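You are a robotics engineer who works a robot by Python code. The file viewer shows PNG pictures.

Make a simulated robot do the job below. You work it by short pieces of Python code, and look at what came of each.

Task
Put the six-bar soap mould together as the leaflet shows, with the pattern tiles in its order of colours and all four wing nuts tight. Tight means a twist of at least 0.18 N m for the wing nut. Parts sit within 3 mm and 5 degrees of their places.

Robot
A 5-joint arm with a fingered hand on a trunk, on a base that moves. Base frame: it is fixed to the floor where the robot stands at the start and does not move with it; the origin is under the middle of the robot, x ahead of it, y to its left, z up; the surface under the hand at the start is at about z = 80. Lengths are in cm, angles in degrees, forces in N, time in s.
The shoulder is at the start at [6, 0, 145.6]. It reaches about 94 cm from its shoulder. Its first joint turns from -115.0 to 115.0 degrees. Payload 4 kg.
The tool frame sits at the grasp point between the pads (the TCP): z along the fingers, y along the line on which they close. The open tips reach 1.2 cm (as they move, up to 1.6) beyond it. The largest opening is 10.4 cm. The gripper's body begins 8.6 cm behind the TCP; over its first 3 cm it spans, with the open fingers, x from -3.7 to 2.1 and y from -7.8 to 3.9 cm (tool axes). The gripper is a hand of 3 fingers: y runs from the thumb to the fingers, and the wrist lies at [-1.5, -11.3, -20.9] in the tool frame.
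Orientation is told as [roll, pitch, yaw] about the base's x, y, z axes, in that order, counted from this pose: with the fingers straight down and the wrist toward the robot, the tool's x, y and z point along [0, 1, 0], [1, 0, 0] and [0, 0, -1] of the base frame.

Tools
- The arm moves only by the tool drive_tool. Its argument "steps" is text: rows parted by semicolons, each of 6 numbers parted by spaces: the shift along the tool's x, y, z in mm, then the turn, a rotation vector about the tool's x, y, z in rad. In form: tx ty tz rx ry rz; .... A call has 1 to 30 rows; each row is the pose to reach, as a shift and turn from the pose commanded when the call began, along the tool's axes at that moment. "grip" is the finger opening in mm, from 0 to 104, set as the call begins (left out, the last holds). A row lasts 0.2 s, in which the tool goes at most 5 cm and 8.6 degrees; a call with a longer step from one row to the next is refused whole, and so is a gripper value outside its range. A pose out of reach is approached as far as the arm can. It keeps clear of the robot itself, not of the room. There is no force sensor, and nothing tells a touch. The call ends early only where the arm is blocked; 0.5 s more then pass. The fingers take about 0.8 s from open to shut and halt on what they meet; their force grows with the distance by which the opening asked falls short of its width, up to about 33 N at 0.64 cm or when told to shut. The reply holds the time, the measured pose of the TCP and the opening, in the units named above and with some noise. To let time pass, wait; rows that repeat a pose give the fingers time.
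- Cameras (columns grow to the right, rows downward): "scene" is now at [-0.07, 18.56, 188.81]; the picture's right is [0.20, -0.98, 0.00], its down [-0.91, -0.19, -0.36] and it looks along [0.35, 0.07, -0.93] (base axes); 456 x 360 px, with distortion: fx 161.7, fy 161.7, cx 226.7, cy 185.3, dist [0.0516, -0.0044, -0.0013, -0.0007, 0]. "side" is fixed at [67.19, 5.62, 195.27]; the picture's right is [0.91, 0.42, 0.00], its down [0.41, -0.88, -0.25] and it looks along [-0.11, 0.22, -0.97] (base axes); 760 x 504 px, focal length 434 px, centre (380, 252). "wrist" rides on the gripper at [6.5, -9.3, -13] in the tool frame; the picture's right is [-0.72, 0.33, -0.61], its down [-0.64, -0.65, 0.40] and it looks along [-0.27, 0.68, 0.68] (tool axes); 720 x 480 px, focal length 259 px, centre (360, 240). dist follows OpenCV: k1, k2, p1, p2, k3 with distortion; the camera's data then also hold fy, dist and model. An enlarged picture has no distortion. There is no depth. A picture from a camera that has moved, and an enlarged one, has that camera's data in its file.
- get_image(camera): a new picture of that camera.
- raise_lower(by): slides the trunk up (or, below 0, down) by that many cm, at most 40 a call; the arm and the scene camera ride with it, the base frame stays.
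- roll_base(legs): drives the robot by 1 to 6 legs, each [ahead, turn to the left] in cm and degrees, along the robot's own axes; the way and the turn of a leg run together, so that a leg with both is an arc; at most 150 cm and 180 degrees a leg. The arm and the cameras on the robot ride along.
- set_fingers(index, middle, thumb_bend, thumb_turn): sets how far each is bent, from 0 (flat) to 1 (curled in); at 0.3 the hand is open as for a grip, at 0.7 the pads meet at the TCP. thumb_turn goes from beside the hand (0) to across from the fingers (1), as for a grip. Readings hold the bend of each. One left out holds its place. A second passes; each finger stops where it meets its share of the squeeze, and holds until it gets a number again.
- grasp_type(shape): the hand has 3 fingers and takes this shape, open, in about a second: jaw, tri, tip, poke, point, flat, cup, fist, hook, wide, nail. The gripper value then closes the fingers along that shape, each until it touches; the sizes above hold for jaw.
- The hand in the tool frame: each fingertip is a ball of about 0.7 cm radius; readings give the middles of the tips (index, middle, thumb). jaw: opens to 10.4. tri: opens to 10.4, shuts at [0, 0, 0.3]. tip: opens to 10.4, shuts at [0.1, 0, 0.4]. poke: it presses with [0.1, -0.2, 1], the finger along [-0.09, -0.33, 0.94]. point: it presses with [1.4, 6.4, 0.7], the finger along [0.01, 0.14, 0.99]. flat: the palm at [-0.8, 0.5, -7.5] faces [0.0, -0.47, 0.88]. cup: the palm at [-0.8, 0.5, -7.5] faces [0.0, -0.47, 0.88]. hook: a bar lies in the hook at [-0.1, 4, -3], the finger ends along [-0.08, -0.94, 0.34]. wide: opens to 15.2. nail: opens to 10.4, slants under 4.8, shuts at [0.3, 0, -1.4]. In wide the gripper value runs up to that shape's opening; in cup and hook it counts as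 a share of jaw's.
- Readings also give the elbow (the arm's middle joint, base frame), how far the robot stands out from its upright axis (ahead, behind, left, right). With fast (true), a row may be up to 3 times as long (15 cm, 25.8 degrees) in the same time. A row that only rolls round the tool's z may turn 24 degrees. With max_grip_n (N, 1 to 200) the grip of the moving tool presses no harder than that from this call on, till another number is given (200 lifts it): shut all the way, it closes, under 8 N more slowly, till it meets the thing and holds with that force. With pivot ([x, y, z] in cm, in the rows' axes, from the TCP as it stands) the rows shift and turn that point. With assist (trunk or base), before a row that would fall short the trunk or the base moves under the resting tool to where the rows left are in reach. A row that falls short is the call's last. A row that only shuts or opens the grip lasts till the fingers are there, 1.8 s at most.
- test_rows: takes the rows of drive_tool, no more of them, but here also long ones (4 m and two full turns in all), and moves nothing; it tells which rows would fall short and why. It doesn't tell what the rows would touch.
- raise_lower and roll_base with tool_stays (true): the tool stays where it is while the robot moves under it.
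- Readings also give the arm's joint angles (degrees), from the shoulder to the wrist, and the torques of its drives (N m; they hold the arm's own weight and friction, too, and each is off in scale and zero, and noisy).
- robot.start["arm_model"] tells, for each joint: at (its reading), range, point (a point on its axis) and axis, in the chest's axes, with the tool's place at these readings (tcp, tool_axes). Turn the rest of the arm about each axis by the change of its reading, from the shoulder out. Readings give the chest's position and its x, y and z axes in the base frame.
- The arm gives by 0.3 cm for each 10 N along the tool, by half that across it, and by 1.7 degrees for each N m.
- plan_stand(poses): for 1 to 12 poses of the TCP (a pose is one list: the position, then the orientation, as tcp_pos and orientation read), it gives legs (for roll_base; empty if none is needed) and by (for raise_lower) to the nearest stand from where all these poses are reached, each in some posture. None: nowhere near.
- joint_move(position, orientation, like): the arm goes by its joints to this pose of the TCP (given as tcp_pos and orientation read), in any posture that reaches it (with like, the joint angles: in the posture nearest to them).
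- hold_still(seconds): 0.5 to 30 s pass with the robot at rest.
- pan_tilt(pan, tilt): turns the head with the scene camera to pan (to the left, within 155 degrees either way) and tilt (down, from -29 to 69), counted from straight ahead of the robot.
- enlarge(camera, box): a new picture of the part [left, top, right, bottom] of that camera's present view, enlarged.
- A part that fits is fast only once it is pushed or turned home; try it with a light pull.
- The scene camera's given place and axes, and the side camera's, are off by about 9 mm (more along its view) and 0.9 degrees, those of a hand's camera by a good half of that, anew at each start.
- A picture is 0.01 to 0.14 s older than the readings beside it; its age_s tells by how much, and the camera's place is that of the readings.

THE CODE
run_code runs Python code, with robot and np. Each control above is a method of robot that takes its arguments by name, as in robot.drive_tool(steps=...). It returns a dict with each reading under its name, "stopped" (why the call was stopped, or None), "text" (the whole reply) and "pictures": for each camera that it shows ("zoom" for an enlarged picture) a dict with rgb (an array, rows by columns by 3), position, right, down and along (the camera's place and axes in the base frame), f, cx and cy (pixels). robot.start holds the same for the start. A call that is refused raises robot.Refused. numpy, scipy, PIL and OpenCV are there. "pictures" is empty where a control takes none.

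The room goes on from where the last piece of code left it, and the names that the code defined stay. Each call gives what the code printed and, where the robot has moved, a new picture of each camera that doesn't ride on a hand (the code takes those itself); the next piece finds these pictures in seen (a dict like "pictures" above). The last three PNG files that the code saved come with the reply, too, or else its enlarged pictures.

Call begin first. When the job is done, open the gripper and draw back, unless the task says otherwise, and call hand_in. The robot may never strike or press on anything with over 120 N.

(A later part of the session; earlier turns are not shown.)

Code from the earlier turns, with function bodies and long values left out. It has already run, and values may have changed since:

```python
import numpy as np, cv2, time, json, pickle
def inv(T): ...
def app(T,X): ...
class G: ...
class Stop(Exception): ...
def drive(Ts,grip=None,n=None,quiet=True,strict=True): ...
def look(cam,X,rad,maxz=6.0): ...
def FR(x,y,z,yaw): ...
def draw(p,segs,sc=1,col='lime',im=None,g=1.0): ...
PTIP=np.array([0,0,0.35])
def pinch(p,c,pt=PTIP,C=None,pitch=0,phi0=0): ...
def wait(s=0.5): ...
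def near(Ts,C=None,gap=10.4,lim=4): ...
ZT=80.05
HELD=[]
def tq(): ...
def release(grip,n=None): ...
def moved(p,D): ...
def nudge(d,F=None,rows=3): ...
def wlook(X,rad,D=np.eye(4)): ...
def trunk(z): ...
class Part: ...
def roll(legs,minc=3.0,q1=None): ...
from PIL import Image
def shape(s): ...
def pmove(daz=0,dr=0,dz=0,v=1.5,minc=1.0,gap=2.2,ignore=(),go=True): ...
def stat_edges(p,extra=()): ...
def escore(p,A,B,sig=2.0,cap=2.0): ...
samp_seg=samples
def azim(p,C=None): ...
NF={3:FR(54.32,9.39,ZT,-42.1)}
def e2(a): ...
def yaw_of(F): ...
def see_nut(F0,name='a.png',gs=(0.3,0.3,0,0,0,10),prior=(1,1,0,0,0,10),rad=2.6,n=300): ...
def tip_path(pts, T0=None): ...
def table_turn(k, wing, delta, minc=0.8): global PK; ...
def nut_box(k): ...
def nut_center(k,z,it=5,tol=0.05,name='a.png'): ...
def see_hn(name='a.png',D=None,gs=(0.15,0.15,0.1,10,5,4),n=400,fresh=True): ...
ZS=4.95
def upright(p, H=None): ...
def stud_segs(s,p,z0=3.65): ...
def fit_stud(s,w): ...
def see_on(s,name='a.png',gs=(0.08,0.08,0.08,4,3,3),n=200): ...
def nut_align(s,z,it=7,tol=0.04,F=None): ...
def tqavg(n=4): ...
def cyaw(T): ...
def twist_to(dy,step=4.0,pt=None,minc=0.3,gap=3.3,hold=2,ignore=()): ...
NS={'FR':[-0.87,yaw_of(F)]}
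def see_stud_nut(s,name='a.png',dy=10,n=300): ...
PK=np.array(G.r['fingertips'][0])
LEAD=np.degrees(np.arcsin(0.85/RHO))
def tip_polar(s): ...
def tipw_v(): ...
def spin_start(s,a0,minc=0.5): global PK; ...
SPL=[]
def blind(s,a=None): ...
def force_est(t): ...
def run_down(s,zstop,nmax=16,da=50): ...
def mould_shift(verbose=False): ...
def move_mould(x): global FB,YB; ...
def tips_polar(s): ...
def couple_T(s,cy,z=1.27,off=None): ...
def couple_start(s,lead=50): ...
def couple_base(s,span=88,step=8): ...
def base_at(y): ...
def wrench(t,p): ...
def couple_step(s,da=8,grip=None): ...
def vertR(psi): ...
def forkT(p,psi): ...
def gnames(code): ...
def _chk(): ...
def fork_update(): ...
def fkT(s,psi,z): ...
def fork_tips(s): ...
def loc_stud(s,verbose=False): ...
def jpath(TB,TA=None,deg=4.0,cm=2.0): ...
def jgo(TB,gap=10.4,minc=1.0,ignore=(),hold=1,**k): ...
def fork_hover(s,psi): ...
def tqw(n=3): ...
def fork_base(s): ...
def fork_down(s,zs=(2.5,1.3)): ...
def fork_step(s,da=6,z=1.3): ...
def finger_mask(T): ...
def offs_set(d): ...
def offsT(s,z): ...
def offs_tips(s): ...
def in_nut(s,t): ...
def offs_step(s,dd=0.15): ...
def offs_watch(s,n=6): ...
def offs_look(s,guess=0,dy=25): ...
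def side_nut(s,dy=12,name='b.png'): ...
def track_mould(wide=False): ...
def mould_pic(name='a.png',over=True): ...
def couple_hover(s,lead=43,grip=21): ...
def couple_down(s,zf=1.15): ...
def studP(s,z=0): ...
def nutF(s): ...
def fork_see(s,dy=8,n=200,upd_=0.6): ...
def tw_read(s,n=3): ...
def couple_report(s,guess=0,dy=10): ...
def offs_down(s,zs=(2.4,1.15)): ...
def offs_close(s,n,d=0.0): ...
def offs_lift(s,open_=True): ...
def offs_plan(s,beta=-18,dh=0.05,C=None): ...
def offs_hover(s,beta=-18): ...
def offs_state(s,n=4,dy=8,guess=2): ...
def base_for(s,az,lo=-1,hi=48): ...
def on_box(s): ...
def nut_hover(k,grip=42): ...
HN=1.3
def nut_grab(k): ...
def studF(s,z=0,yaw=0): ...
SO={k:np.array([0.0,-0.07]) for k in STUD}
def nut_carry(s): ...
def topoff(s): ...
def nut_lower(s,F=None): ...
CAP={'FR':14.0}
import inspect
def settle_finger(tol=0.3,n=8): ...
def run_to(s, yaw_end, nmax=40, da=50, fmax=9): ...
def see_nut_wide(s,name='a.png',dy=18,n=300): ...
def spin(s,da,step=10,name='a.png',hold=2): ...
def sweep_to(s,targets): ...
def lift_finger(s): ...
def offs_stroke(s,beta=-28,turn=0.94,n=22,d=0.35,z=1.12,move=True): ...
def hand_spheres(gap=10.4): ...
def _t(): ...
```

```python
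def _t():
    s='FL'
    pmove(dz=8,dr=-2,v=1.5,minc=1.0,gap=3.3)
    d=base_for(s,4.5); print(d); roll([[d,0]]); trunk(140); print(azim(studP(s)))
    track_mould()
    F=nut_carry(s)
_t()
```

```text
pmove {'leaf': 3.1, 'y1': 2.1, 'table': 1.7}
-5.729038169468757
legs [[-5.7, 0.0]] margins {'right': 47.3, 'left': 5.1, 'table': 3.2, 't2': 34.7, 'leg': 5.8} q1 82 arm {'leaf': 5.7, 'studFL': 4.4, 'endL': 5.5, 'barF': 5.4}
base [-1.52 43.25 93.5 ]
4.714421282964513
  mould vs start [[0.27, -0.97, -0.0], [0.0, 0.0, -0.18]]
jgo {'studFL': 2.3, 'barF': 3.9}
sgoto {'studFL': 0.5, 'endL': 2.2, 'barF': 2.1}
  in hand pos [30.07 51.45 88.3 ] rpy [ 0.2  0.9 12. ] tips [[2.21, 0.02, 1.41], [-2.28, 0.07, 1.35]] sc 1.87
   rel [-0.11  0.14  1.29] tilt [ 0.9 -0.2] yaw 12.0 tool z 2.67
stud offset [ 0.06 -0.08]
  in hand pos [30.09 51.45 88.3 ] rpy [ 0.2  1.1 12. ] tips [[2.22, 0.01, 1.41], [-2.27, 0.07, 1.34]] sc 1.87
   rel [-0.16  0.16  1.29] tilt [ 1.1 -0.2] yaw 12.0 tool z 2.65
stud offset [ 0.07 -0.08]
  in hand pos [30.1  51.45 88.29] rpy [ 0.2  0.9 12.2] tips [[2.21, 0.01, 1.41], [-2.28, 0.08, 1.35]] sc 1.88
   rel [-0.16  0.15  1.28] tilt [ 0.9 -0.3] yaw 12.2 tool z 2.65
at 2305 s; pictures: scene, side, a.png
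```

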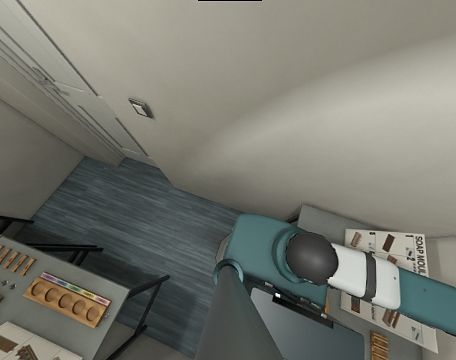

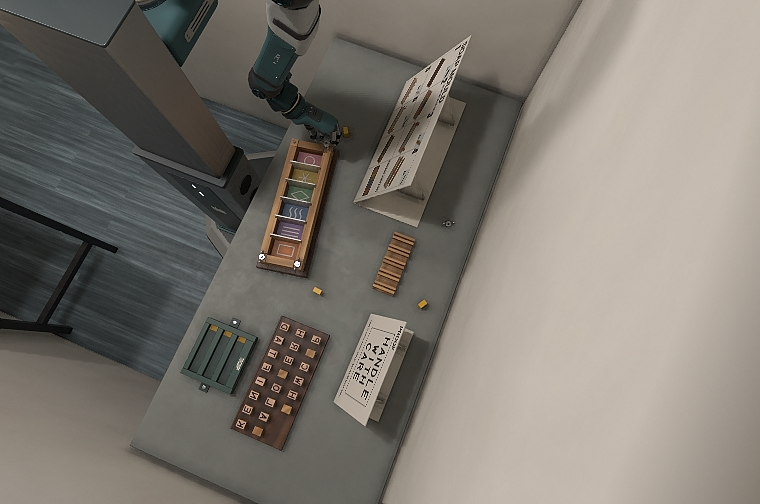

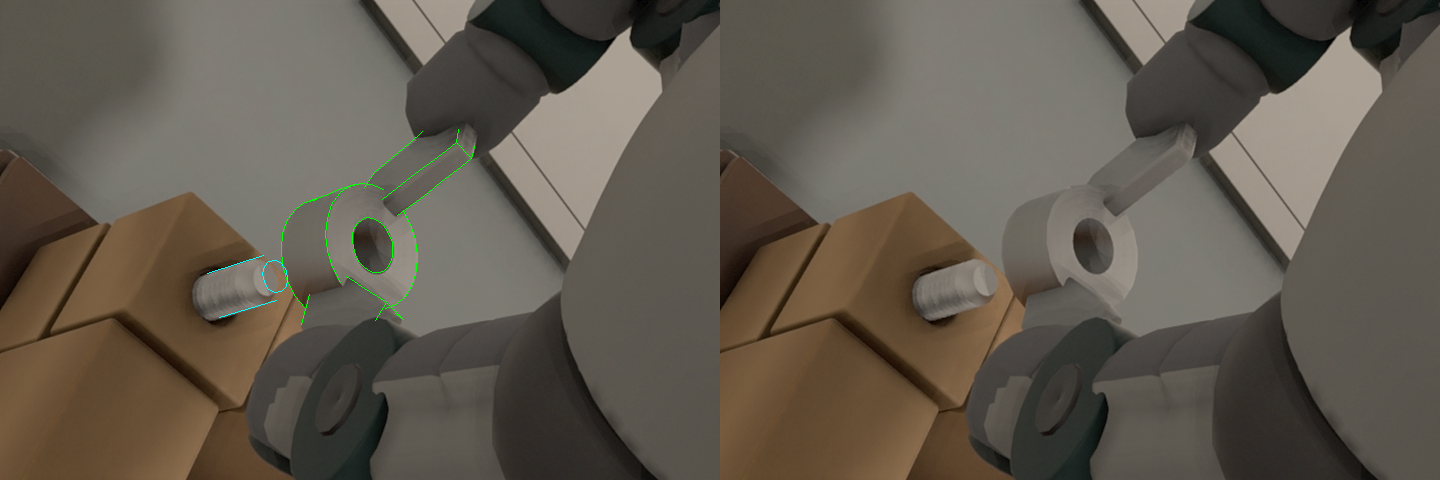

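```python
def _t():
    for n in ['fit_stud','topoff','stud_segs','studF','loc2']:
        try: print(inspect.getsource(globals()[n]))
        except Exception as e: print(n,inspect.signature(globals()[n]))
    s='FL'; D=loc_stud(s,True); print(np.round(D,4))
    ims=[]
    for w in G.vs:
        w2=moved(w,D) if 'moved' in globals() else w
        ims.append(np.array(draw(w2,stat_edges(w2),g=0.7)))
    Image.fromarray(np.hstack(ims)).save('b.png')
_t()
```

```text
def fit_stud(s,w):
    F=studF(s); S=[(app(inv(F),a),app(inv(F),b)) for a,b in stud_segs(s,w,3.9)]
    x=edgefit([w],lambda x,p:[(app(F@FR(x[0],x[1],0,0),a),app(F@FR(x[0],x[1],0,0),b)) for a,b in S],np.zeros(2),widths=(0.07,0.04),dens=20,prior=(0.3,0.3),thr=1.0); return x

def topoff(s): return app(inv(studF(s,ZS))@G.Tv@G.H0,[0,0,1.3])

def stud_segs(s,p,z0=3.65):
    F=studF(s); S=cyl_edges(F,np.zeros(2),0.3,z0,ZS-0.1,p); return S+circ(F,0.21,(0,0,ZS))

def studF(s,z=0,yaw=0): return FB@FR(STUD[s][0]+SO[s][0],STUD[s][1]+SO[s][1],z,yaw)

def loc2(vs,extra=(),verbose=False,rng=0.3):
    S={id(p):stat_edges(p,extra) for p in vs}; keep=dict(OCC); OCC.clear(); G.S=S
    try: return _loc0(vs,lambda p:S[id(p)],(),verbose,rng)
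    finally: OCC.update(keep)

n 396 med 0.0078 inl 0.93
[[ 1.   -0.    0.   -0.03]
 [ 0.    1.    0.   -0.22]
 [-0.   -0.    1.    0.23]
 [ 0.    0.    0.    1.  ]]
at 2305 s; pictures: b.png
```

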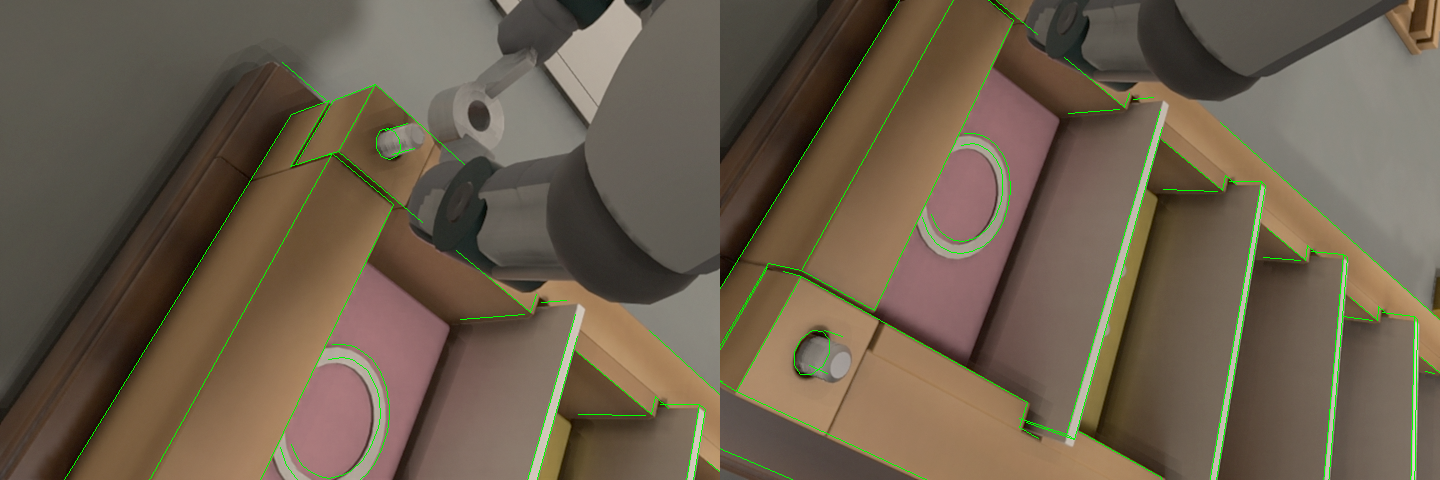

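```python
def search_stud(s,D,name='b.png'):
    w=wlook(studP(s,-0.4),1.6,D); F=studF(s); S=[(app(inv(F),a),app(inv(F),b)) for a,b in stud_segs(s,w,3.9)]
    A,B=samp_seg(S,0.04); rs=np.random.RandomState(0); top=[np.zeros(2)]
    for k,sig in ((0.2,4.0),(0.06,2.5),(0.02,1.5)):
        X_=top+[top[j%len(top)]+rs.uniform(-1,1,2)*k for j in range(300)]
        sc=[escore(w,app(F@FR(x[0],x[1],0,0),A),app(F@FR(x[0],x[1],0,0),B),sig)[0] for x in X_]
        top=[X_[j] for j in np.argsort(sc)[::-1][:5]]
    SO[s]=SO[s]+top[0]; print(s,'stud offset',np.round(SO[s],3),max(sc))
    return np.array(draw(w,stud_segs(s,w),col='cyan',g=0.7))
def _t():
    D=loc_stud('FL'); ims=[search_stud('FL',D),search_stud('NL',D)]
    Image.fromarray(np.hstack(ims)).save('b.png')
_t()
```

```text
FL stud offset [-0.06  0.05] 139.12617324180508
NL stud offset [-0.09 -0.02] 140.0
at 2305 s; pictures: b.png
```

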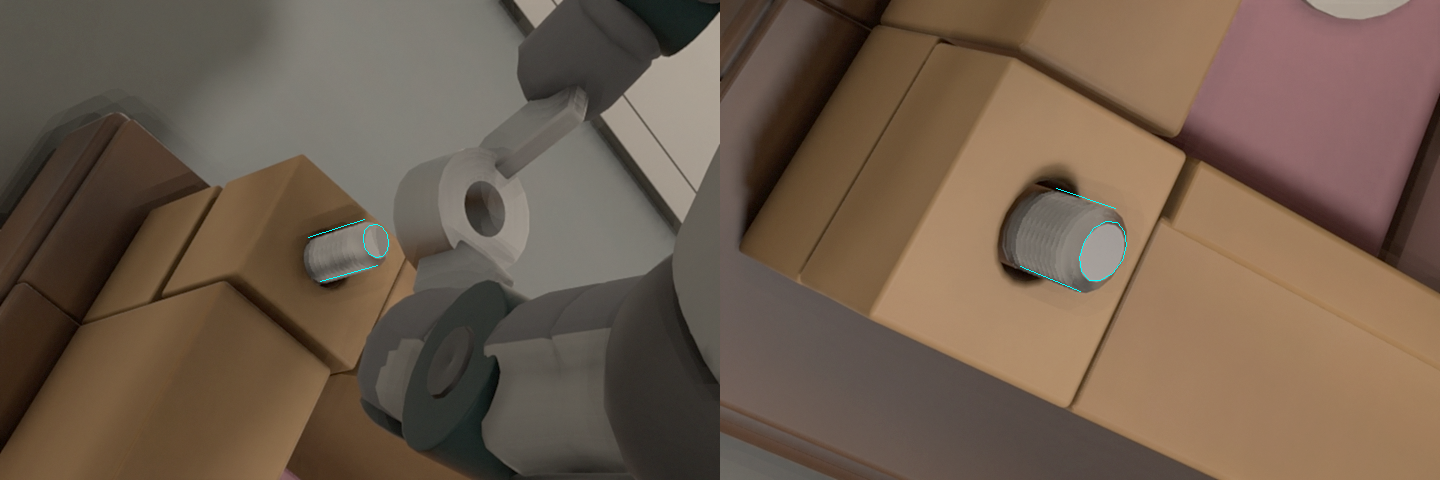

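```python
def _t():
    F=nut_lower('FL'); print(NS['FL'],CAP['FL'])
_t()
```

```text
in hand pos [30.07 51.45 88.31] rpy [ 0.2  1.  12. ] tips [[2.22, 0.01, 1.4], [-2.27, 0.07, 1.33]] sc 1.87
   rel [-0.06  0.03  1.3 ] tilt [ 1.  -0.2] yaw 12.0 tool z 2.67
  in hand pos [30.23 51.46 87.43] rpy [ 0.2  0.9 11.9] tips [[2.23, 0.01, 1.4], [-2.27, 0.06, 1.34]] sc 1.89
   rel [ 0.1  -0.    0.42] tilt [ 0.9 -0.2] yaw 11.9 tool z 1.78
  in hand pos [30.26 51.37 87.31] rpy [-0.1  1.2 12.8] tips [[2.22, 0.01, 1.41], [-2.34, 0.06, 1.41]] sc 1.84
   rel [ 0.11 -0.1   0.3 ] tilt [1.2 0. ] yaw 12.8 tool z 1.67
  in hand pos [30.28 51.3  87.18] rpy [-0.3  1.2 13.6] tips [[2.24, -0.02, 1.37], [-2.24, 0.06, 1.3]] sc 1.85
   rel [ 0.11 -0.16  0.17] tilt [1.2 0.3] yaw 13.6 tool z 1.50
  in hand pos [29.95 51.46 87.33] rpy [ 0.1  1.4 13. ] tips [[2.24, -0.02, 1.38], [-2.19, 0.05, 1.37]] sc 1.86
   rel [-0.17  0.07  0.32] tilt [ 1.4 -0.1] yaw 13.0 tool z 1.65
  in hand pos [30.09 51.47 87.29] rpy [ 0.1  1.4 13.1] tips [[2.23, -0.01, 1.39], [-2.2, 0.06, 1.39]] sc 1.88
   rel [-0.03  0.05  0.28] tilt [ 1.4 -0.1] yaw 13.1 tool z 1.62
  in hand pos [30.04 51.47 87.32] rpy [ 0.2  1.5 13.2] tips [[2.26, -0.03, 1.37], [-2.18, 0.04, 1.35]] sc 1.86
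   rel [-0.08  0.06  0.31] tilt [ 1.5 -0.2] yaw 13.2 tool z 1.62
  in hand pos [30.17 51.41 87.2 ] rpy [ 0.1  1.4 13.1] tips [[2.26, -0.03, 1.36], [-2.17, 0.04, 1.36]] sc 1.88
   rel [ 0.03 -0.03  0.19] tilt [ 1.3 -0.1] yaw 13.1 tool z 1.50
  in hand pos [30.15 51.56 87.07] rpy [ 0.5  1.  11. ] tips [[2.25, -0.0, 1.38], [-2.24, -0.0, 1.28]] sc 1.88
   rel [0.05 0.12 0.06] tilt [ 1.  -0.6] yaw 11.0 tool z 1.40
   tq3 0.04 slip -0.03
  in hand pos [30.12 51.46 86.98] rpy [-0.5  0.4 11.2] tips [[2.24, -0.01, 1.33], [-2.25, 0.0, 1.27]] sc 1.87
   rel [-0.01  0.03 -0.03] tilt [0.4 0.5] yaw 11.2 tool z 1.28
   tq3 0.21 slip -0.00
  in hand pos [30.13 51.41 86.84] rpy [ 0.3  1.3 12.6] tips [[2.25, -0.02, 1.37], [-2.27, 0.04, 1.27]] sc 1.89
   rel [-0.01 -0.02 -0.17] tilt [ 1.3 -0.3] yaw 12.6 tool z 1.16
   tq3 0.01 slip -0.01
  in hand pos [30.11 51.44 86.81] rpy [ 1.7  0.3 12.1] tips [[2.24, -0.01, 1.31], [-2.28, 0.02, 1.28]] sc 1.90
   rel [-0.02  0.01 -0.2 ] tilt [ 0.3 -1.7] yaw 12.1 tool z 1.09
   tq3 0.37 slip 0.02
Traceback (most recent call last):
  File "code335", line 3, in <module>
    _t()
    ~~^^
  File "code335", line 2, in _t
    F=nut_lower('FL'); print(NS['FL'],CAP['FL'])
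  File "code304", line 11, in nut_lower
    if np.abs(G.tilt).max()>6 or t[3]>0.35: raise Stop('caught')
                                            ^^^^^^^^^^^^^^^^^^^^
Stop: caught
at 2313 s; pictures: scene, side, a.png
```

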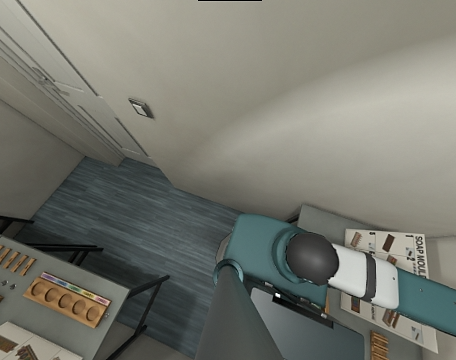

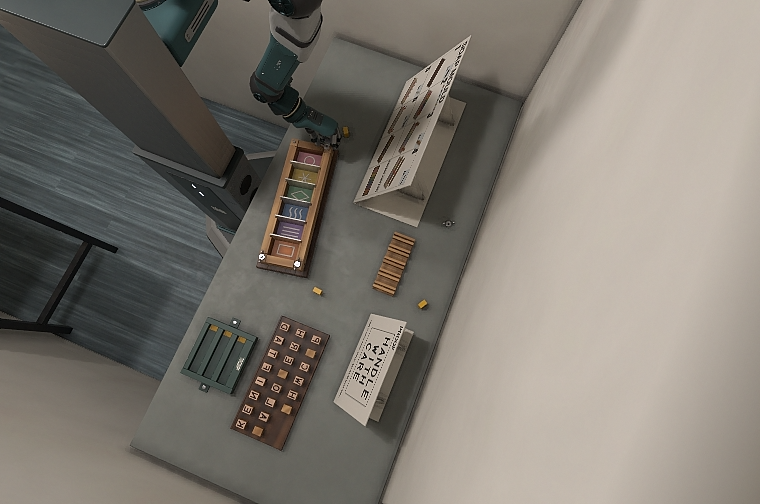

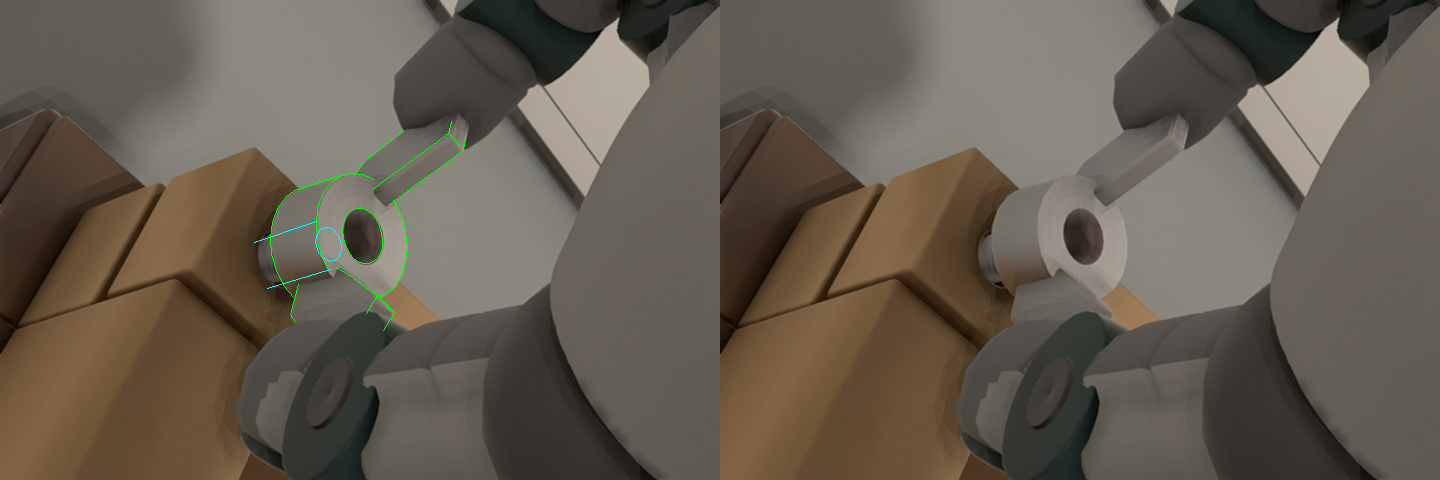

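```python
def _t():
    s='FL'
    print(tqw(3)); F=see_on(s)
    for k in range(3):
        o=topoff(s); print('topoff',np.round(o,3))
        nudge([-o[0]*0.4,-o[1]*0.4,-0.1]); F=see_on(s); t=tqw(2); print(np.round(t,2),'grip depth %.2f'%(app(inv(studF(s,ZS))@G.Tv,PTIP)[2]-G.rel[2]))
        if np.abs(G.tilt).max()>6: break
_t()
```

```text
[-1.28 -9.75  1.83 -0.08  0.05]
  in hand pos [30.1  51.44 86.81] rpy [ 2.4  0.1 11.7] tips [[2.22, -0.01, 1.29], [-2.3, -0.0, 1.28]] sc 1.89
   rel [-0.03  0.02 -0.2 ] tilt [ 0.  -2.4] yaw 11.7 tool z 1.09
topoff [-0.03 -0.04  1.1 ]
  in hand pos [30.13 51.38 86.47] rpy [ 2.6  0.2 12.4] tips [[2.23, -0.02, 1.29], [-2.29, 0.02, 1.26]] sc 1.90
   rel [-0.02 -0.05 -0.54] tilt [ 0.1 -2.6] yaw 12.4 tool z 0.74
[ -1.14 -10.36   1.16  -0.2    0.08] grip depth 1.28
topoff [-0.01 -0.11  0.76]
  in hand pos [30.14 51.37 86.46] rpy [ 2.6  0.3 12.4] tips [[2.24, -0.02, 1.3], [-2.28, 0.02, 1.26]] sc 1.89
   rel [-0.   -0.06 -0.55] tilt [ 0.2 -2.6] yaw 12.4 tool z 0.73
[ -1.15 -10.54   0.88  -0.2    0.08] grip depth 1.28
topoff [ 0.   -0.12  0.75]
  in hand pos [30.12 51.44 86.61] rpy [-1.2  0.8 12.4] tips [[2.24, -0.02, 1.31], [-2.28, 0.04, 1.25]] sc 1.89
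   rel [-0.01  0.   -0.41] tilt [0.8 1.2] yaw 12.4 tool z 0.88
[ -1.14 -10.6    1.06  -0.28   0.08] grip depth 1.28
at 2318 s; pictures: scene, side, a.png
```

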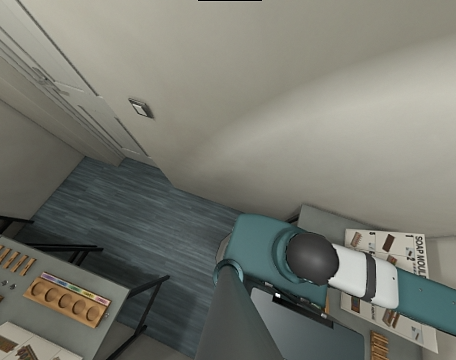

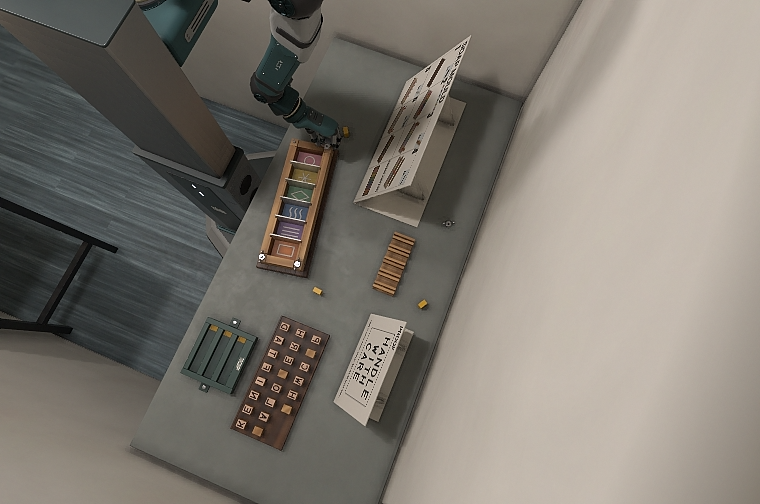

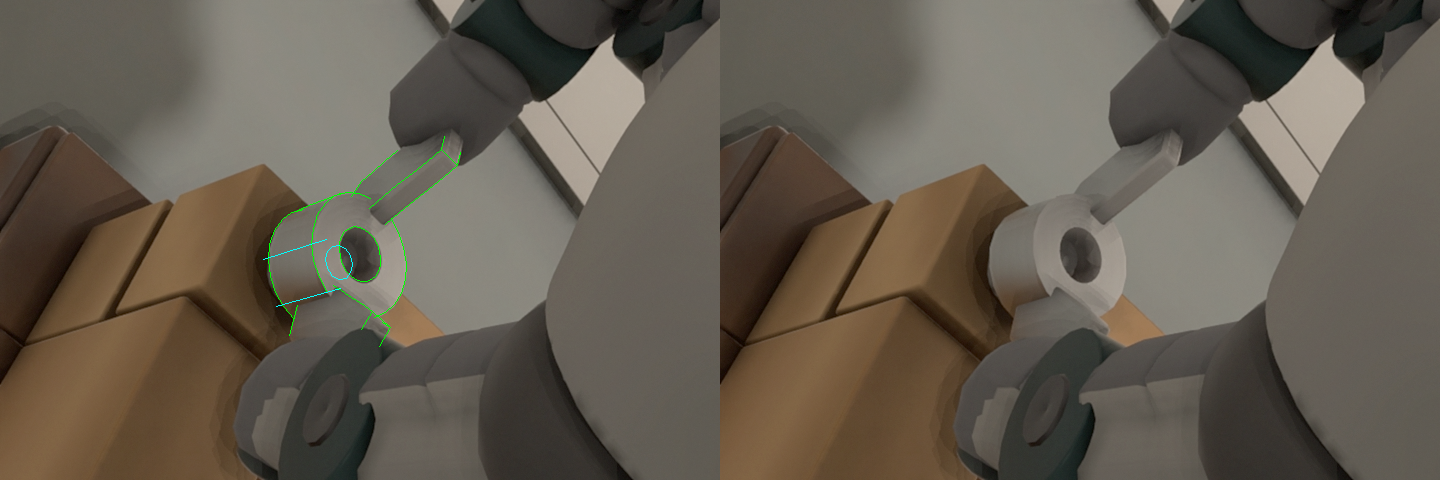

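```python
def nut_lower2(s,lim=0.55):
    t0_=tqw(2); h0=app(inv(studF(s,ZS))@G.Tv,PTIP)[2]-G.rel[2]
    for k in range(16):
        o=G.rel if G.rel[2]>-0.1 else topoff(s); g=0.6 if G.rel[2]>0.05 else 0.35
        nudge([-o[0]*g,-o[1]*g,-0.11 if (G.rel[2]>-0.2 or G.rel[2]<-0.7) else -0.15]); F=see_on(s); t=np.array(tq())-t0_
        h=app(inv(studF(s,ZS))@G.Tv,PTIP)[2]-G.rel[2]; print('   tq3 %.2f slip %.2f'%(t[3],h0-h))
        if G.rel[2]<-0.88 and (t[3]>0.3 or h0-h>0.13): break
        if np.abs(G.tilt).max()>7 or t[3]>lim: raise Stop('caught')
        if h0-h>0.13:
            if G.rel[2]>-0.7: raise Stop('stopped early')
            break
        if G.rel[2]<-1.0: break
    NS[s]=[max(G.rel[2],-0.95),yaw_of(F)]; CAP[s]=yaw_of(F); return F
def _t():
    nut_lower2('FL'); print(NS['FL'],CAP['FL'])
_t()
```

```text
in hand pos [29.97 51.42 86.42] rpy [ 0.2  0.6 12.5] tips [[2.19, -0.01, 1.27], [-2.33, 0.03, 1.25]] sc 1.86
   rel [-0.16  0.03 -0.59] tilt [ 0.6 -0.2] yaw 12.5 tool z 0.67
   tq3 0.39 slip 0.02
  in hand pos [30.21 51.31 86.16] rpy [ 0.2  1.1 12.2] tips [[2.2, -0.02, 1.31], [-2.32, 0.02, 1.25]] sc 1.87
   rel [ 0.05 -0.14 -0.85] tilt [ 1.1 -0.2] yaw 12.2 tool z 0.44
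   tq3 0.12 slip -0.00
  in hand pos [30.2  51.29 86.17] rpy [-1.6  1.  12.8] tips [[2.3, -0.01, 1.25], [-2.18, 0.06, 1.35]] sc 1.88
   rel [ 0.03 -0.15 -0.84] tilt [1.1 1.5] yaw 12.8 tool z 0.43
   tq3 0.28 slip 0.01
  in hand pos [30.24 51.31 86.04] rpy [-1.   0.9 12.6] tips [[2.3, 0.05, 1.24], [-2.24, -0.08, 1.25]] sc 1.83
   rel [ 0.07 -0.15 -0.97] tilt [0.9 1. ] yaw 12.6 tool z 0.31
   tq3 0.29 slip 0.01
  in hand pos [30.15 51.45 86.17] rpy [-0.6  1.3 12.7] tips [[2.28, 0.1, 1.19], [-2.26, -0.05, 1.17]] sc 1.87
   rel [ 0.03  0.01 -0.84] tilt [1.3 0.5] yaw 12.7 tool z 0.36
   tq3 0.34 slip 0.08
  in hand pos [30.16 51.44 86.16] rpy [-0.6  0.9 12.8] tips [[2.27, 0.09, 1.13], [-2.33, 0.12, 1.12]] sc 1.88
   rel [ 0.03  0.   -0.85] tilt [0.9 0.6] yaw 12.8 tool z 0.30
   tq3 0.52 slip 0.13
  in hand pos [30.41 51.33 85.52] rpy [-3.7  1.7 13.6] tips [[2.05, 0.06, 1.33], [-2.42, 0.24, 1.3]] sc 1.32
   rel [ 0.24 -0.17 -1.49] tilt [1.7 3.7] yaw 13.6 tool z -0.16
   tq3 0.25 slip -0.05
[-0.95, np.float64(13.621174052994572)] 13.621174052994572
at 2324 s; pictures: scene, side, a.png
```

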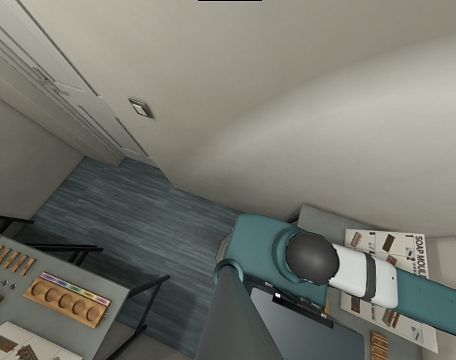

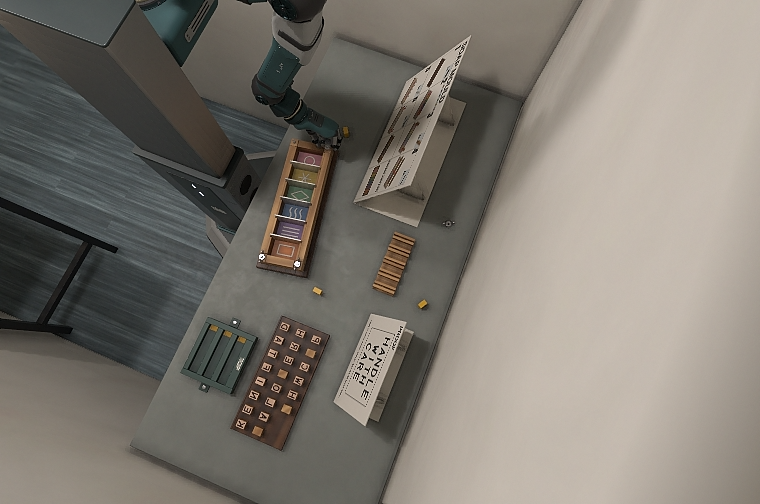

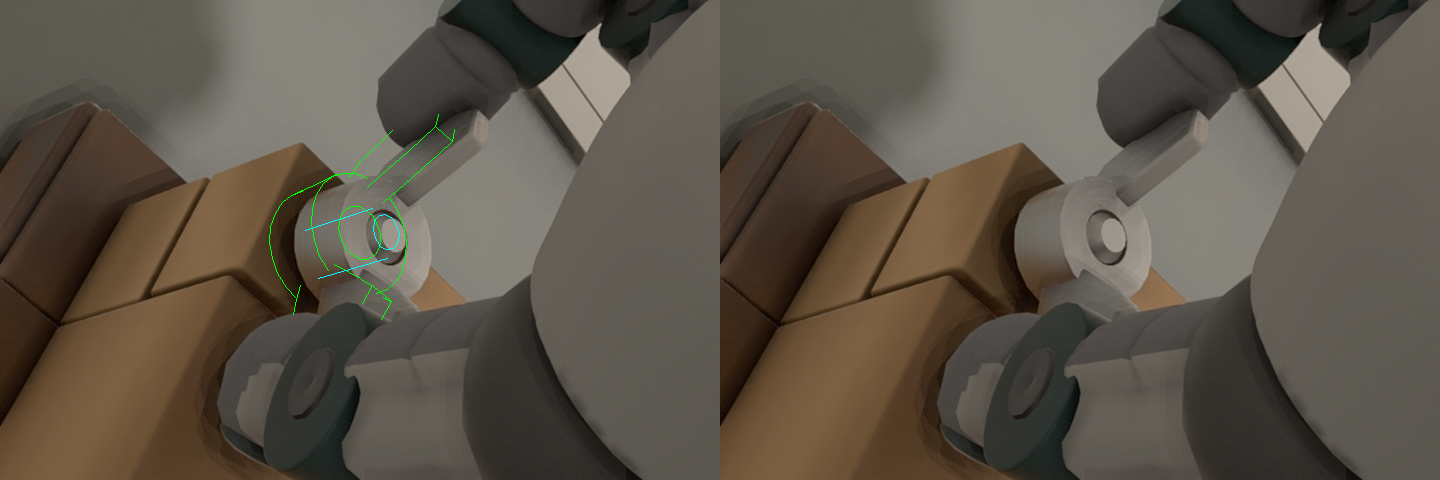

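```python
def _t():
    s='FL'; HELD[:]=[]; CAP[s]=12.8; NS[s]=[-0.93,12.8]
    release(47); wait(0.5); pmove(dz=3.5,v=1,minc=-1,gap=4.7)
    see_stud_nut(s,dy=15); pmove(dz=3.3,v=1.5,minc=0.5,gap=4.7); track_mould()
    drive([G.Tc],n=200); shape('jaw'); shape('poke'); wait(1.5); print(G.r['fingertips'])
_t()
```

```text
pmove {'studFL': 1.9, 'tiles': 3.5, 'endL': 0.7, 'barF': 1.7}
  nut on FL rel [ 0.01 -0.01 -0.89] z on axis -0.864 yaw 13.5 sc 1.86
pmove {'studFL': 3.6}
  mould vs start [[0.27, -0.97, -0.0], [0.0, 0.0, -0.18]]
[[0.2, 0.11, 0.32], [-0.91, -0.33, -4.69], [0.61, -0.28, -4.1]]
at 2334 s; pictures: scene, side, a.png
```

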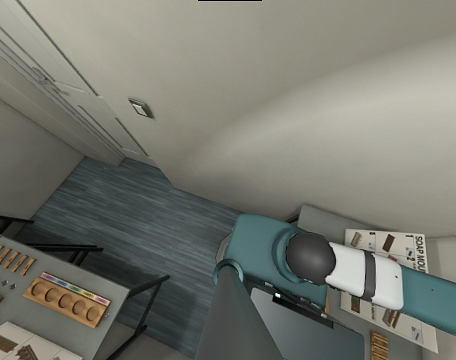

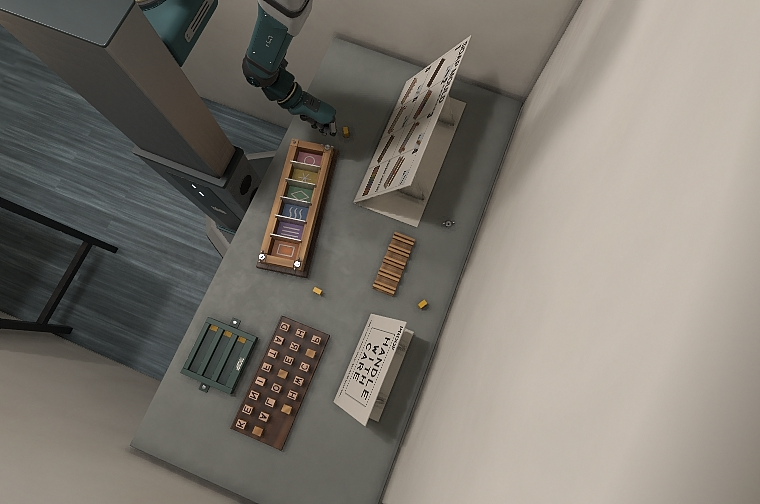

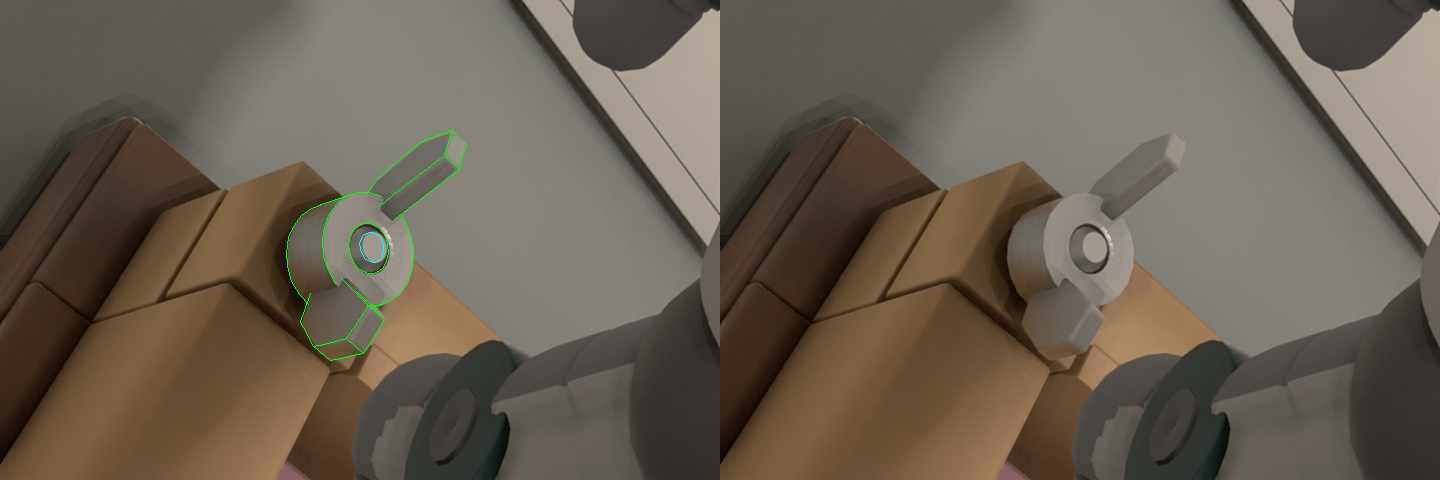

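```python
def run_steps(s,a_end,da=32,fmax=7.5,lagmax=20):
    while G.ang-a_end>3:
        d=min(da if not blind(s,G.ang-da) else 45,G.ang-a_end); lag=spin(s,d)
        if np.linalg.norm(np.array(G.r['fingertips'][0])-PK)>0.5:
            print('  twitch')
            if not settle_finger(0.4,3):
                spin(s,-14)
                if not settle_finger(0.35,10): print('finger stays off'); return False
        if G.f>fmax or (lag>lagmax and G.score>1.7): print('resists?'); return False
    return True
def _t():
    s='FL'
    spin_start(s, NS[s][1]+55)
    G.t0=np.array(tqavg(4)); print(G.t0); G.t0[0]=-1.3
    print(run_steps(s,-360),NS[s]); track_mould()
_t()
```

```text
sgoto {'studFL': 1.9}
  nut on FL rel [-0.01  0.01 -0.85] z on axis -0.866 yaw 13.4 sc 1.86
off [0.12 0.08 0.  ]
  nut on FL rel [ 0.11 -0.23 -1.08] z on axis -0.797 yaw 13.0 sc 1.75
tip r 1.53 a 62.5 z 1.06
[ -1.46 -11.65   0.69  -0.4    0.1 ]
  nut on FL rel [ 0.01 -0.01 -0.88] z on axis -0.871 yaw 13.5 sc 1.77
  ang 36 lag 8.0 pen 0.13 | tip r 1.52 z 1.26 | arm err [ 0.07 -0.06  0.05] finger [-0.01 -0.13  0.03] force [-0.1  1.3] roll -0.09
  nut on FL rel [-0.01  0.   -0.85] z on axis -0.866 yaw -20.4 sc 1.87
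  ang 4 lag 6.2 pen 0.02 | tip r 1.61 z 1.35 | arm err [ 0.07 -0.08 -0.05] finger [ 0.09  0.01 -0.03] force [-0.3  2.4] roll -0.19
  nut on FL rel [ 0.   -0.01 -0.86] z on axis -0.850 yaw -50.9 sc 1.92
  ang -28 lag 7.7 pen 0.06 | tip r 1.58 z 1.33 | arm err [-0.11 -0.13 -0.09] finger [ 0.07 -0.09  0.01] force [1.5 0.9] roll -0.08
  nut on FL rel [ 0.09 -0.27 -1.1 ] z on axis -0.776 yaw -79.9 sc 1.92
  ang -60 lag 10.6 pen -0.04 | tip r 2.01 z 0.83 | arm err [-0.15  0.19  0.26] finger [-0.01  0.2   0.11] force [1.9 1. ] roll -0.05
  nut on FL rel [-0.01  0.   -0.88] z on axis -0.887 yaw -119.1 sc 1.92
  ang -92 lag 3.5 pen 0.17 | tip r 1.63 z 1.48 | arm err [-0.04 -0.03 -0.08] finger [ 0.   -0.13 -0.01] force [ 1.8 -1.2] roll -0.03
  nut on FL rel [ 0.04 -0.01 -0.91] z on axis -0.857 yaw -155.2 sc 1.78
  ang -124 lag -0.7 pen 0.19 | tip r 1.65 z 1.51 | arm err [-0.11 -0.04 -0.12] finger [ 0.11 -0.29 -0.16] force [ 1.4 -3.3] roll -0.02
  nut on FL rel [-0.02  0.03 -0.82] z on axis -0.857 yaw 178.3 sc 1.84
  ang -156 lag 4.9 pen 0.19 | tip r 1.65 z 1.45 | arm err [ 0.   -0.03 -0.11] finger [ 0.03 -0.02 -0.07] force [ 1.1 -3.3] roll 0.09
  ang -201 blind, force [-0.3 -0.9] finger [0.01 0.16 0.07]
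  ang -246 blind, force [-1.3 -1.1] finger [-0.04  0.   -0.07]
  nut on FL rel [-0.02  0.02 -0.94] z on axis -0.972 yaw 38.3 sc 1.69
  nut on FL rel [ 0.02 -0.01 -0.99] z on axis -0.966 yaw 36.9 sc 1.73
  ang -291 lag -1.6 pen -0.10 | tip r 1.90 z 1.34 | arm err [ 0.08 -0.1  -0.11] finger [0.07 0.26 0.12] force [0.2 1.7] roll -0.09
  nut on FL rel [-0.01  0.01 -0.96] z on axis -0.972 yaw 15.6 sc 1.74
  ang -323 lag 9.1 pen -0.01 | tip r 1.66 z 1.28 | arm err [ 0.27 -0.12 -0.04] finger [0.08 0.1  0.04] force [0.4 1.4] roll -0.07
  nut on FL rel [-0.02  0.02 -0.93] z on axis -0.962 yaw -18.0 sc 1.86
  ang -355 lag 7.5 pen 0.07 | tip r 1.88 z 1.14 | arm err [ 0.07 -0.04 -0.02] finger [-0.01  0.3   0.14] force [0.4 1.6] roll -0.14
  nut on FL rel [-0.02  0.01 -0.93] z on axis -0.966 yaw -23.0 sc 1.90
  ang -360 lag 8.0 pen 0.10 | tip r 1.91 z 1.23 | arm err [-0.04 -0.02 -0.08] finger [-0.03  0.22  0.13] force [-0.   0.2] roll -0.13
True [np.float64(-0.9662860362587757), np.float64(-22.997550827749794)]
  mould vs start [[0.27, -0.97, -0.0], [0.0, 0.0, -0.18]]
at 2357 s; pictures: scene, side, a.png
```

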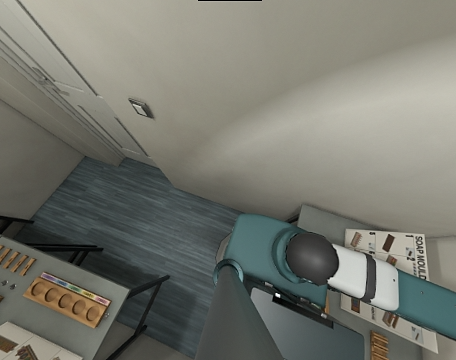

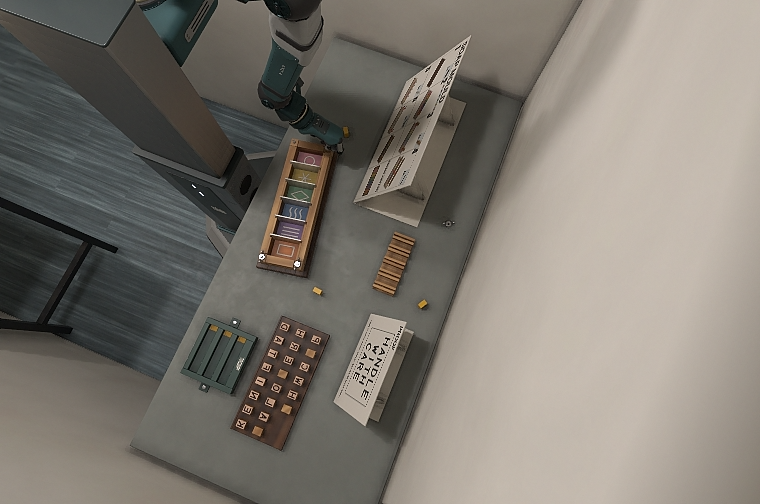

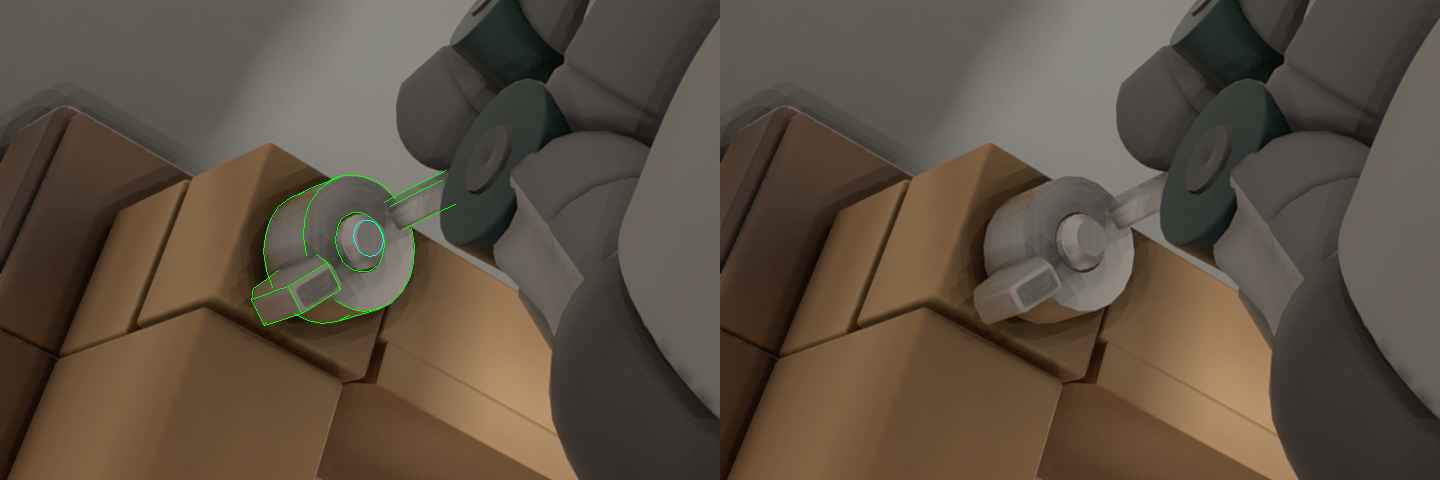

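```python
def _t():
    s='FL'
    print(run_steps(s,-1236,da=36),NS[s]); track_mould()
_t()
```

```text
nut on FL rel [ 0.1  -0.19 -1.15] z on axis -0.865 yaw -50.3 sc 1.90
  ang -396 lag 16.7 pen 0.43 | tip r 1.88 z 1.14 | arm err [-0.27  0.14  0.05] finger [-0.02 -0.11 -0.03] force [1.9 0.3] roll -0.10
  nut on FL rel [ 0.   -0.02 -0.96] z on axis -0.944 yaw -70.5 sc 1.90
  ang -432 lag 32.5 pen 0.72 | tip r 1.97 z 1.27 | arm err [-0.14  0.14 -0.01] finger [-0.1   0.12  0.09] force [ 2.6 -5.6] roll 0.13
resists?
False [np.float64(-0.944296744763867), np.float64(-70.52436618265564)]
  mould vs start [[0.27, -0.97, -0.0], [0.0, 0.0, -0.18]]
at 2360 s; pictures: scene, side, a.png
```

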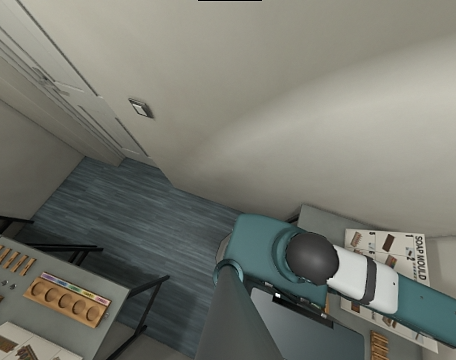

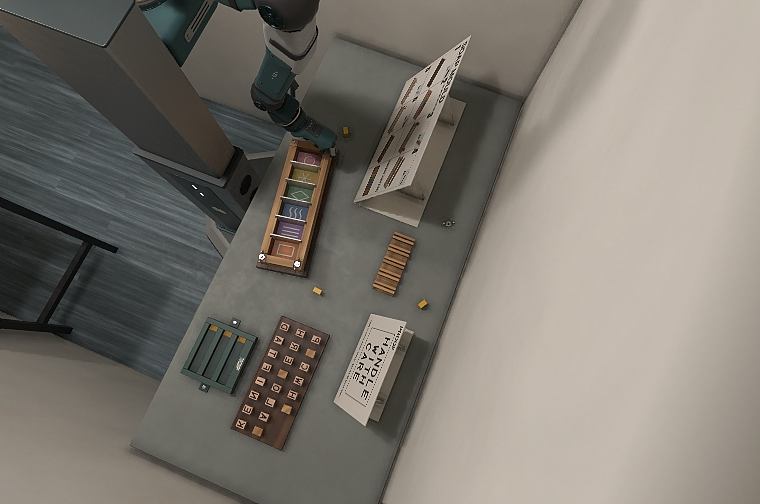

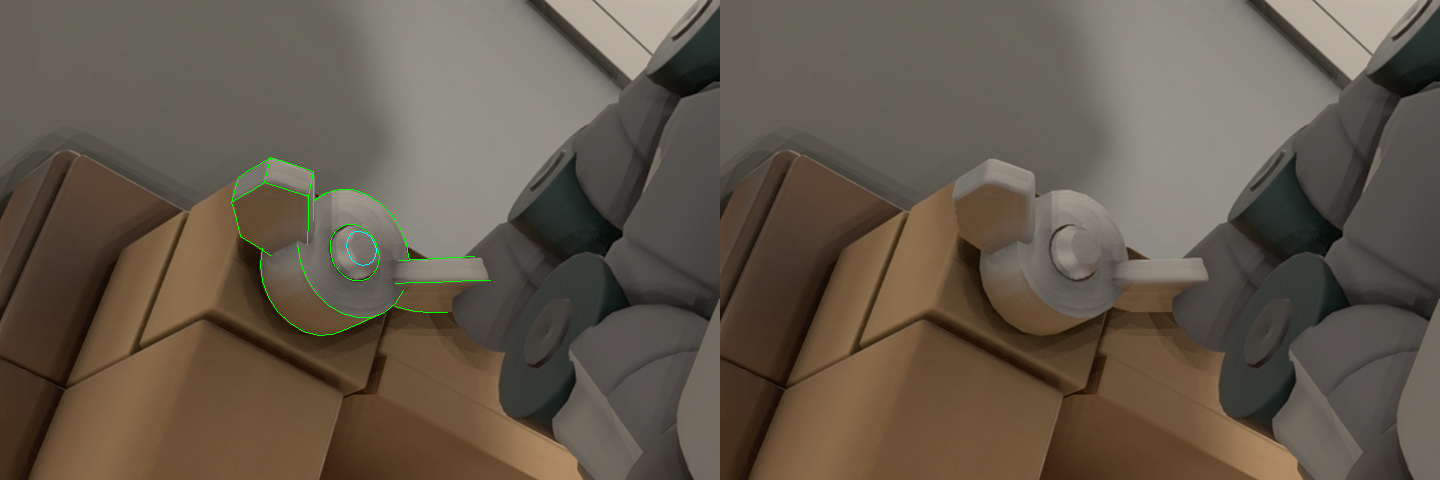

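```python
def rho_at(s,a): return 1.65-0.22*(1+np.cos(np.radians(a-azim(studP(s))+30)))/2
def spin(s,da,step=10,name='a.png',hold=2):
    n=int(abs(da)/step+0.999); c=studP(s,G.zs)+G.off+[0,0,1.25]
    Ts=tip_path([c+rho_at(s,G.ang-da*t)*e2(G.ang-da*t) for t in np.linspace(0,1,n+1)[1:]]); drive(Ts+Ts[-1:]*hold); G.ang-=da; G.zs-=da/3600
    t=tqavg(3)-G.t0; tp=np.array(G.r['fingertips'][0]); f=force_est(t); G.f=np.linalg.norm(f)
    ye=G.ang-LEAD+4; y0=NS[s][1]; dy=(ye-y0+110)%180-110
    if dy<0 and da>0: NS[s][1]=y0+dy; NS[s][0]+=dy/3600
    if blind(s):
        print('  ang %.0f blind, force %s finger %s'%(G.ang,np.round(f,1),np.round(tp-PK,2))); G.pen=0; G.score=0; return 0
    F=see_nut_wide(s,name); r,a,z=tip_polar(s); e=app(G.Tc,PK)-G.off-app(G.Tv,PK)
    lag=(NS[s][1]-(G.ang-LEAD)+110)%180-110; pen=0.85-r*np.sin(np.radians((a-NS[s][1]+30)%180-30))
    if lag<-10: pen=min(pen,0)
    print('  ang %.0f lag %.1f pen %.2f | tip r %.2f z %.2f | arm err %s finger %s force %s roll %.2f'%(G.ang,lag,pen,r,z,np.round(e,2),np.round(tp-PK,2),np.round(f,1),t[4])); SPL.append((s,G.ang,NS[s][0],lag,pen,G.score)); G.pen=pen; return lag
def _t():
    s='FL'; G.zs=-0.98
    spin(s,-55,step=8)
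    print(run_steps(s,-880,da=36),NS[s]); track_mould()
_t()
```

```text
nut on FL rel [ 0.01  0.   -0.99] z on axis -0.985 yaw -71.6 sc 1.90
  ang -377 lag -23.5 pen -0.26 | tip r 1.52 z 1.42 | arm err [-0.12  0.27 -0.14] finger [ 0.07 -0.1  -0.02] force [0.3 0.5] roll 0.05
  nut on FL rel [ 0.1  -0.13 -1.17] z on axis -0.941 yaw -77.0 sc 1.91
  ang -413 lag 7.0 pen -0.10 | tip r 2.00 z 1.06 | arm err [-0.23  0.37  0.09] finger [0.02 0.22 0.07] force [0.4 1.3] roll -0.06
  nut on FL rel [-0.05  0.06 -0.92] z on axis -1.022 yaw -101.9 sc 1.90
  ang -449 lag 18.1 pen 0.25 | tip r 1.61 z 1.38 | arm err [-0.26  0.13 -0.09] finger [ 0.03 -0.01  0.01] force [ 1.8 -1.5] roll -0.06
  nut on FL rel [-0.01  0.03 -0.99] z on axis -1.022 yaw -139.2 sc 1.86
  ang -485 lag 16.8 pen 0.21 | tip r 1.79 z 1.29 | arm err [-0.12  0.25 -0.04] finger [-0.05 -0.07  0.04] force [ 2.2 -1.8] roll -0.05
  nut on FL rel [ 0.13 -0.04 -1.14] z on axis -0.990 yaw -178.4 sc 1.84
  ang -521 lag 13.6 pen 0.29 | tip r 1.84 z 1.41 | arm err [-0.07  0.2  -0.13] finger [ 0.13 -0.27 -0.04] force [ 0.7 -2. ] roll 0.04
  ang -566 blind, force [-0.4 -3.3] finger [ 0.02 -0.06 -0.01]
  ang -611 blind, force [-0.2  0.5] finger [ 0.02 -0.06 -0.01]
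  nut on FL rel [ 0.04 -0.   -1.13] z on axis -1.093 yaw 27.5 sc 1.79
  ang -647 lag -14.5 pen -0.03 | tip r 1.52 z 1.29 | arm err [-0.19  0.12 -0.03] finger [-0.02  0.05  0.05] force [-0.2  1.6] roll 0.02
  nut on FL rel [-0.07  0.1  -0.92] z on axis -1.080 yaw -1.9 sc 1.84
  ang -683 lag -7.9 pen 0.09 | tip r 1.37 z 1.31 | arm err [-0.09  0.2   0.05] finger [ 0.04 -0.11 -0.07] force [-0.1  3. ] roll -0.12
  nut on FL rel [-0.02  0.02 -1.04] z on axis -1.080 yaw -32.1 sc 1.65
  nut on FL rel [ 0.   -0.01 -1.09] z on axis -1.083 yaw -43.6 sc 1.86
  ang -719 lag -13.6 pen 0.00 | tip r 1.04 z 1.55 | arm err [-0.29  0.18 -0.02] finger [ 0.08 -0.69 -0.25] force [1. 2.] roll -0.22
  twitch
  nut on FL rel [-0.01  0.02 -1.09] z on axis -1.118 yaw -44.1 sc 1.86
  ang -705 lag -28.1 pen -0.27 | tip r 1.33 z 1.42 | arm err [-0.12  0.16  0.04] finger [ 0.1  -0.23 -0.15] force [ 0.6 -0.7] roll 0.04
  nut on FL rel [ 0.    0.01 -1.08] z on axis -1.086 yaw -59.0 sc 1.89
  ang -741 lag -7.0 pen 0.07 | tip r 1.59 z 1.27 | arm err [-0.07  0.26  0.02] finger [-0.01 -0.02 -0.01] force [0.5 0.9] roll -0.09
  nut on FL rel [ 0.05 -0.   -1.12] z on axis -1.068 yaw -75.0 sc 1.88
  ang -777 lag 13.0 pen 0.35 | tip r 1.73 z 1.26 | arm err [-0.17  0.28 -0.04] finger [ 0.03 -0.04  0.03] force [ 0.6 -2.1] roll -0.02
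  nut on FL rel [ 0.01  0.04 -1.07] z on axis -1.086 yaw -110.2 sc 1.89
  ang -813 lag 13.8 pen 0.52 | tip r 1.80 z 1.33 | arm err [-0.08  0.24 -0.04] finger [-0.03 -0.3  -0.03] force [1.4 0.6] roll 0.02
  nut on FL rel [ 0.04 -0.03 -1.19] z on axis -1.137 yaw -137.8 sc 1.85
  ang -849 lag 22.2 pen 0.37 | tip r 1.69 z 1.26 | arm err [-0.1   0.21  0.02] finger [-0.01  0.01  0.02] force [ 0.6 -1.1] roll -0.01
resists?
False [np.float64(-1.137222843428561), np.float64(-137.81352654748184)]
  mould vs start [[0.33, -1.02, -0.0], [0.0, 0.0, 0.03]]
at 2385 s; pictures: scene, side, a.png
```

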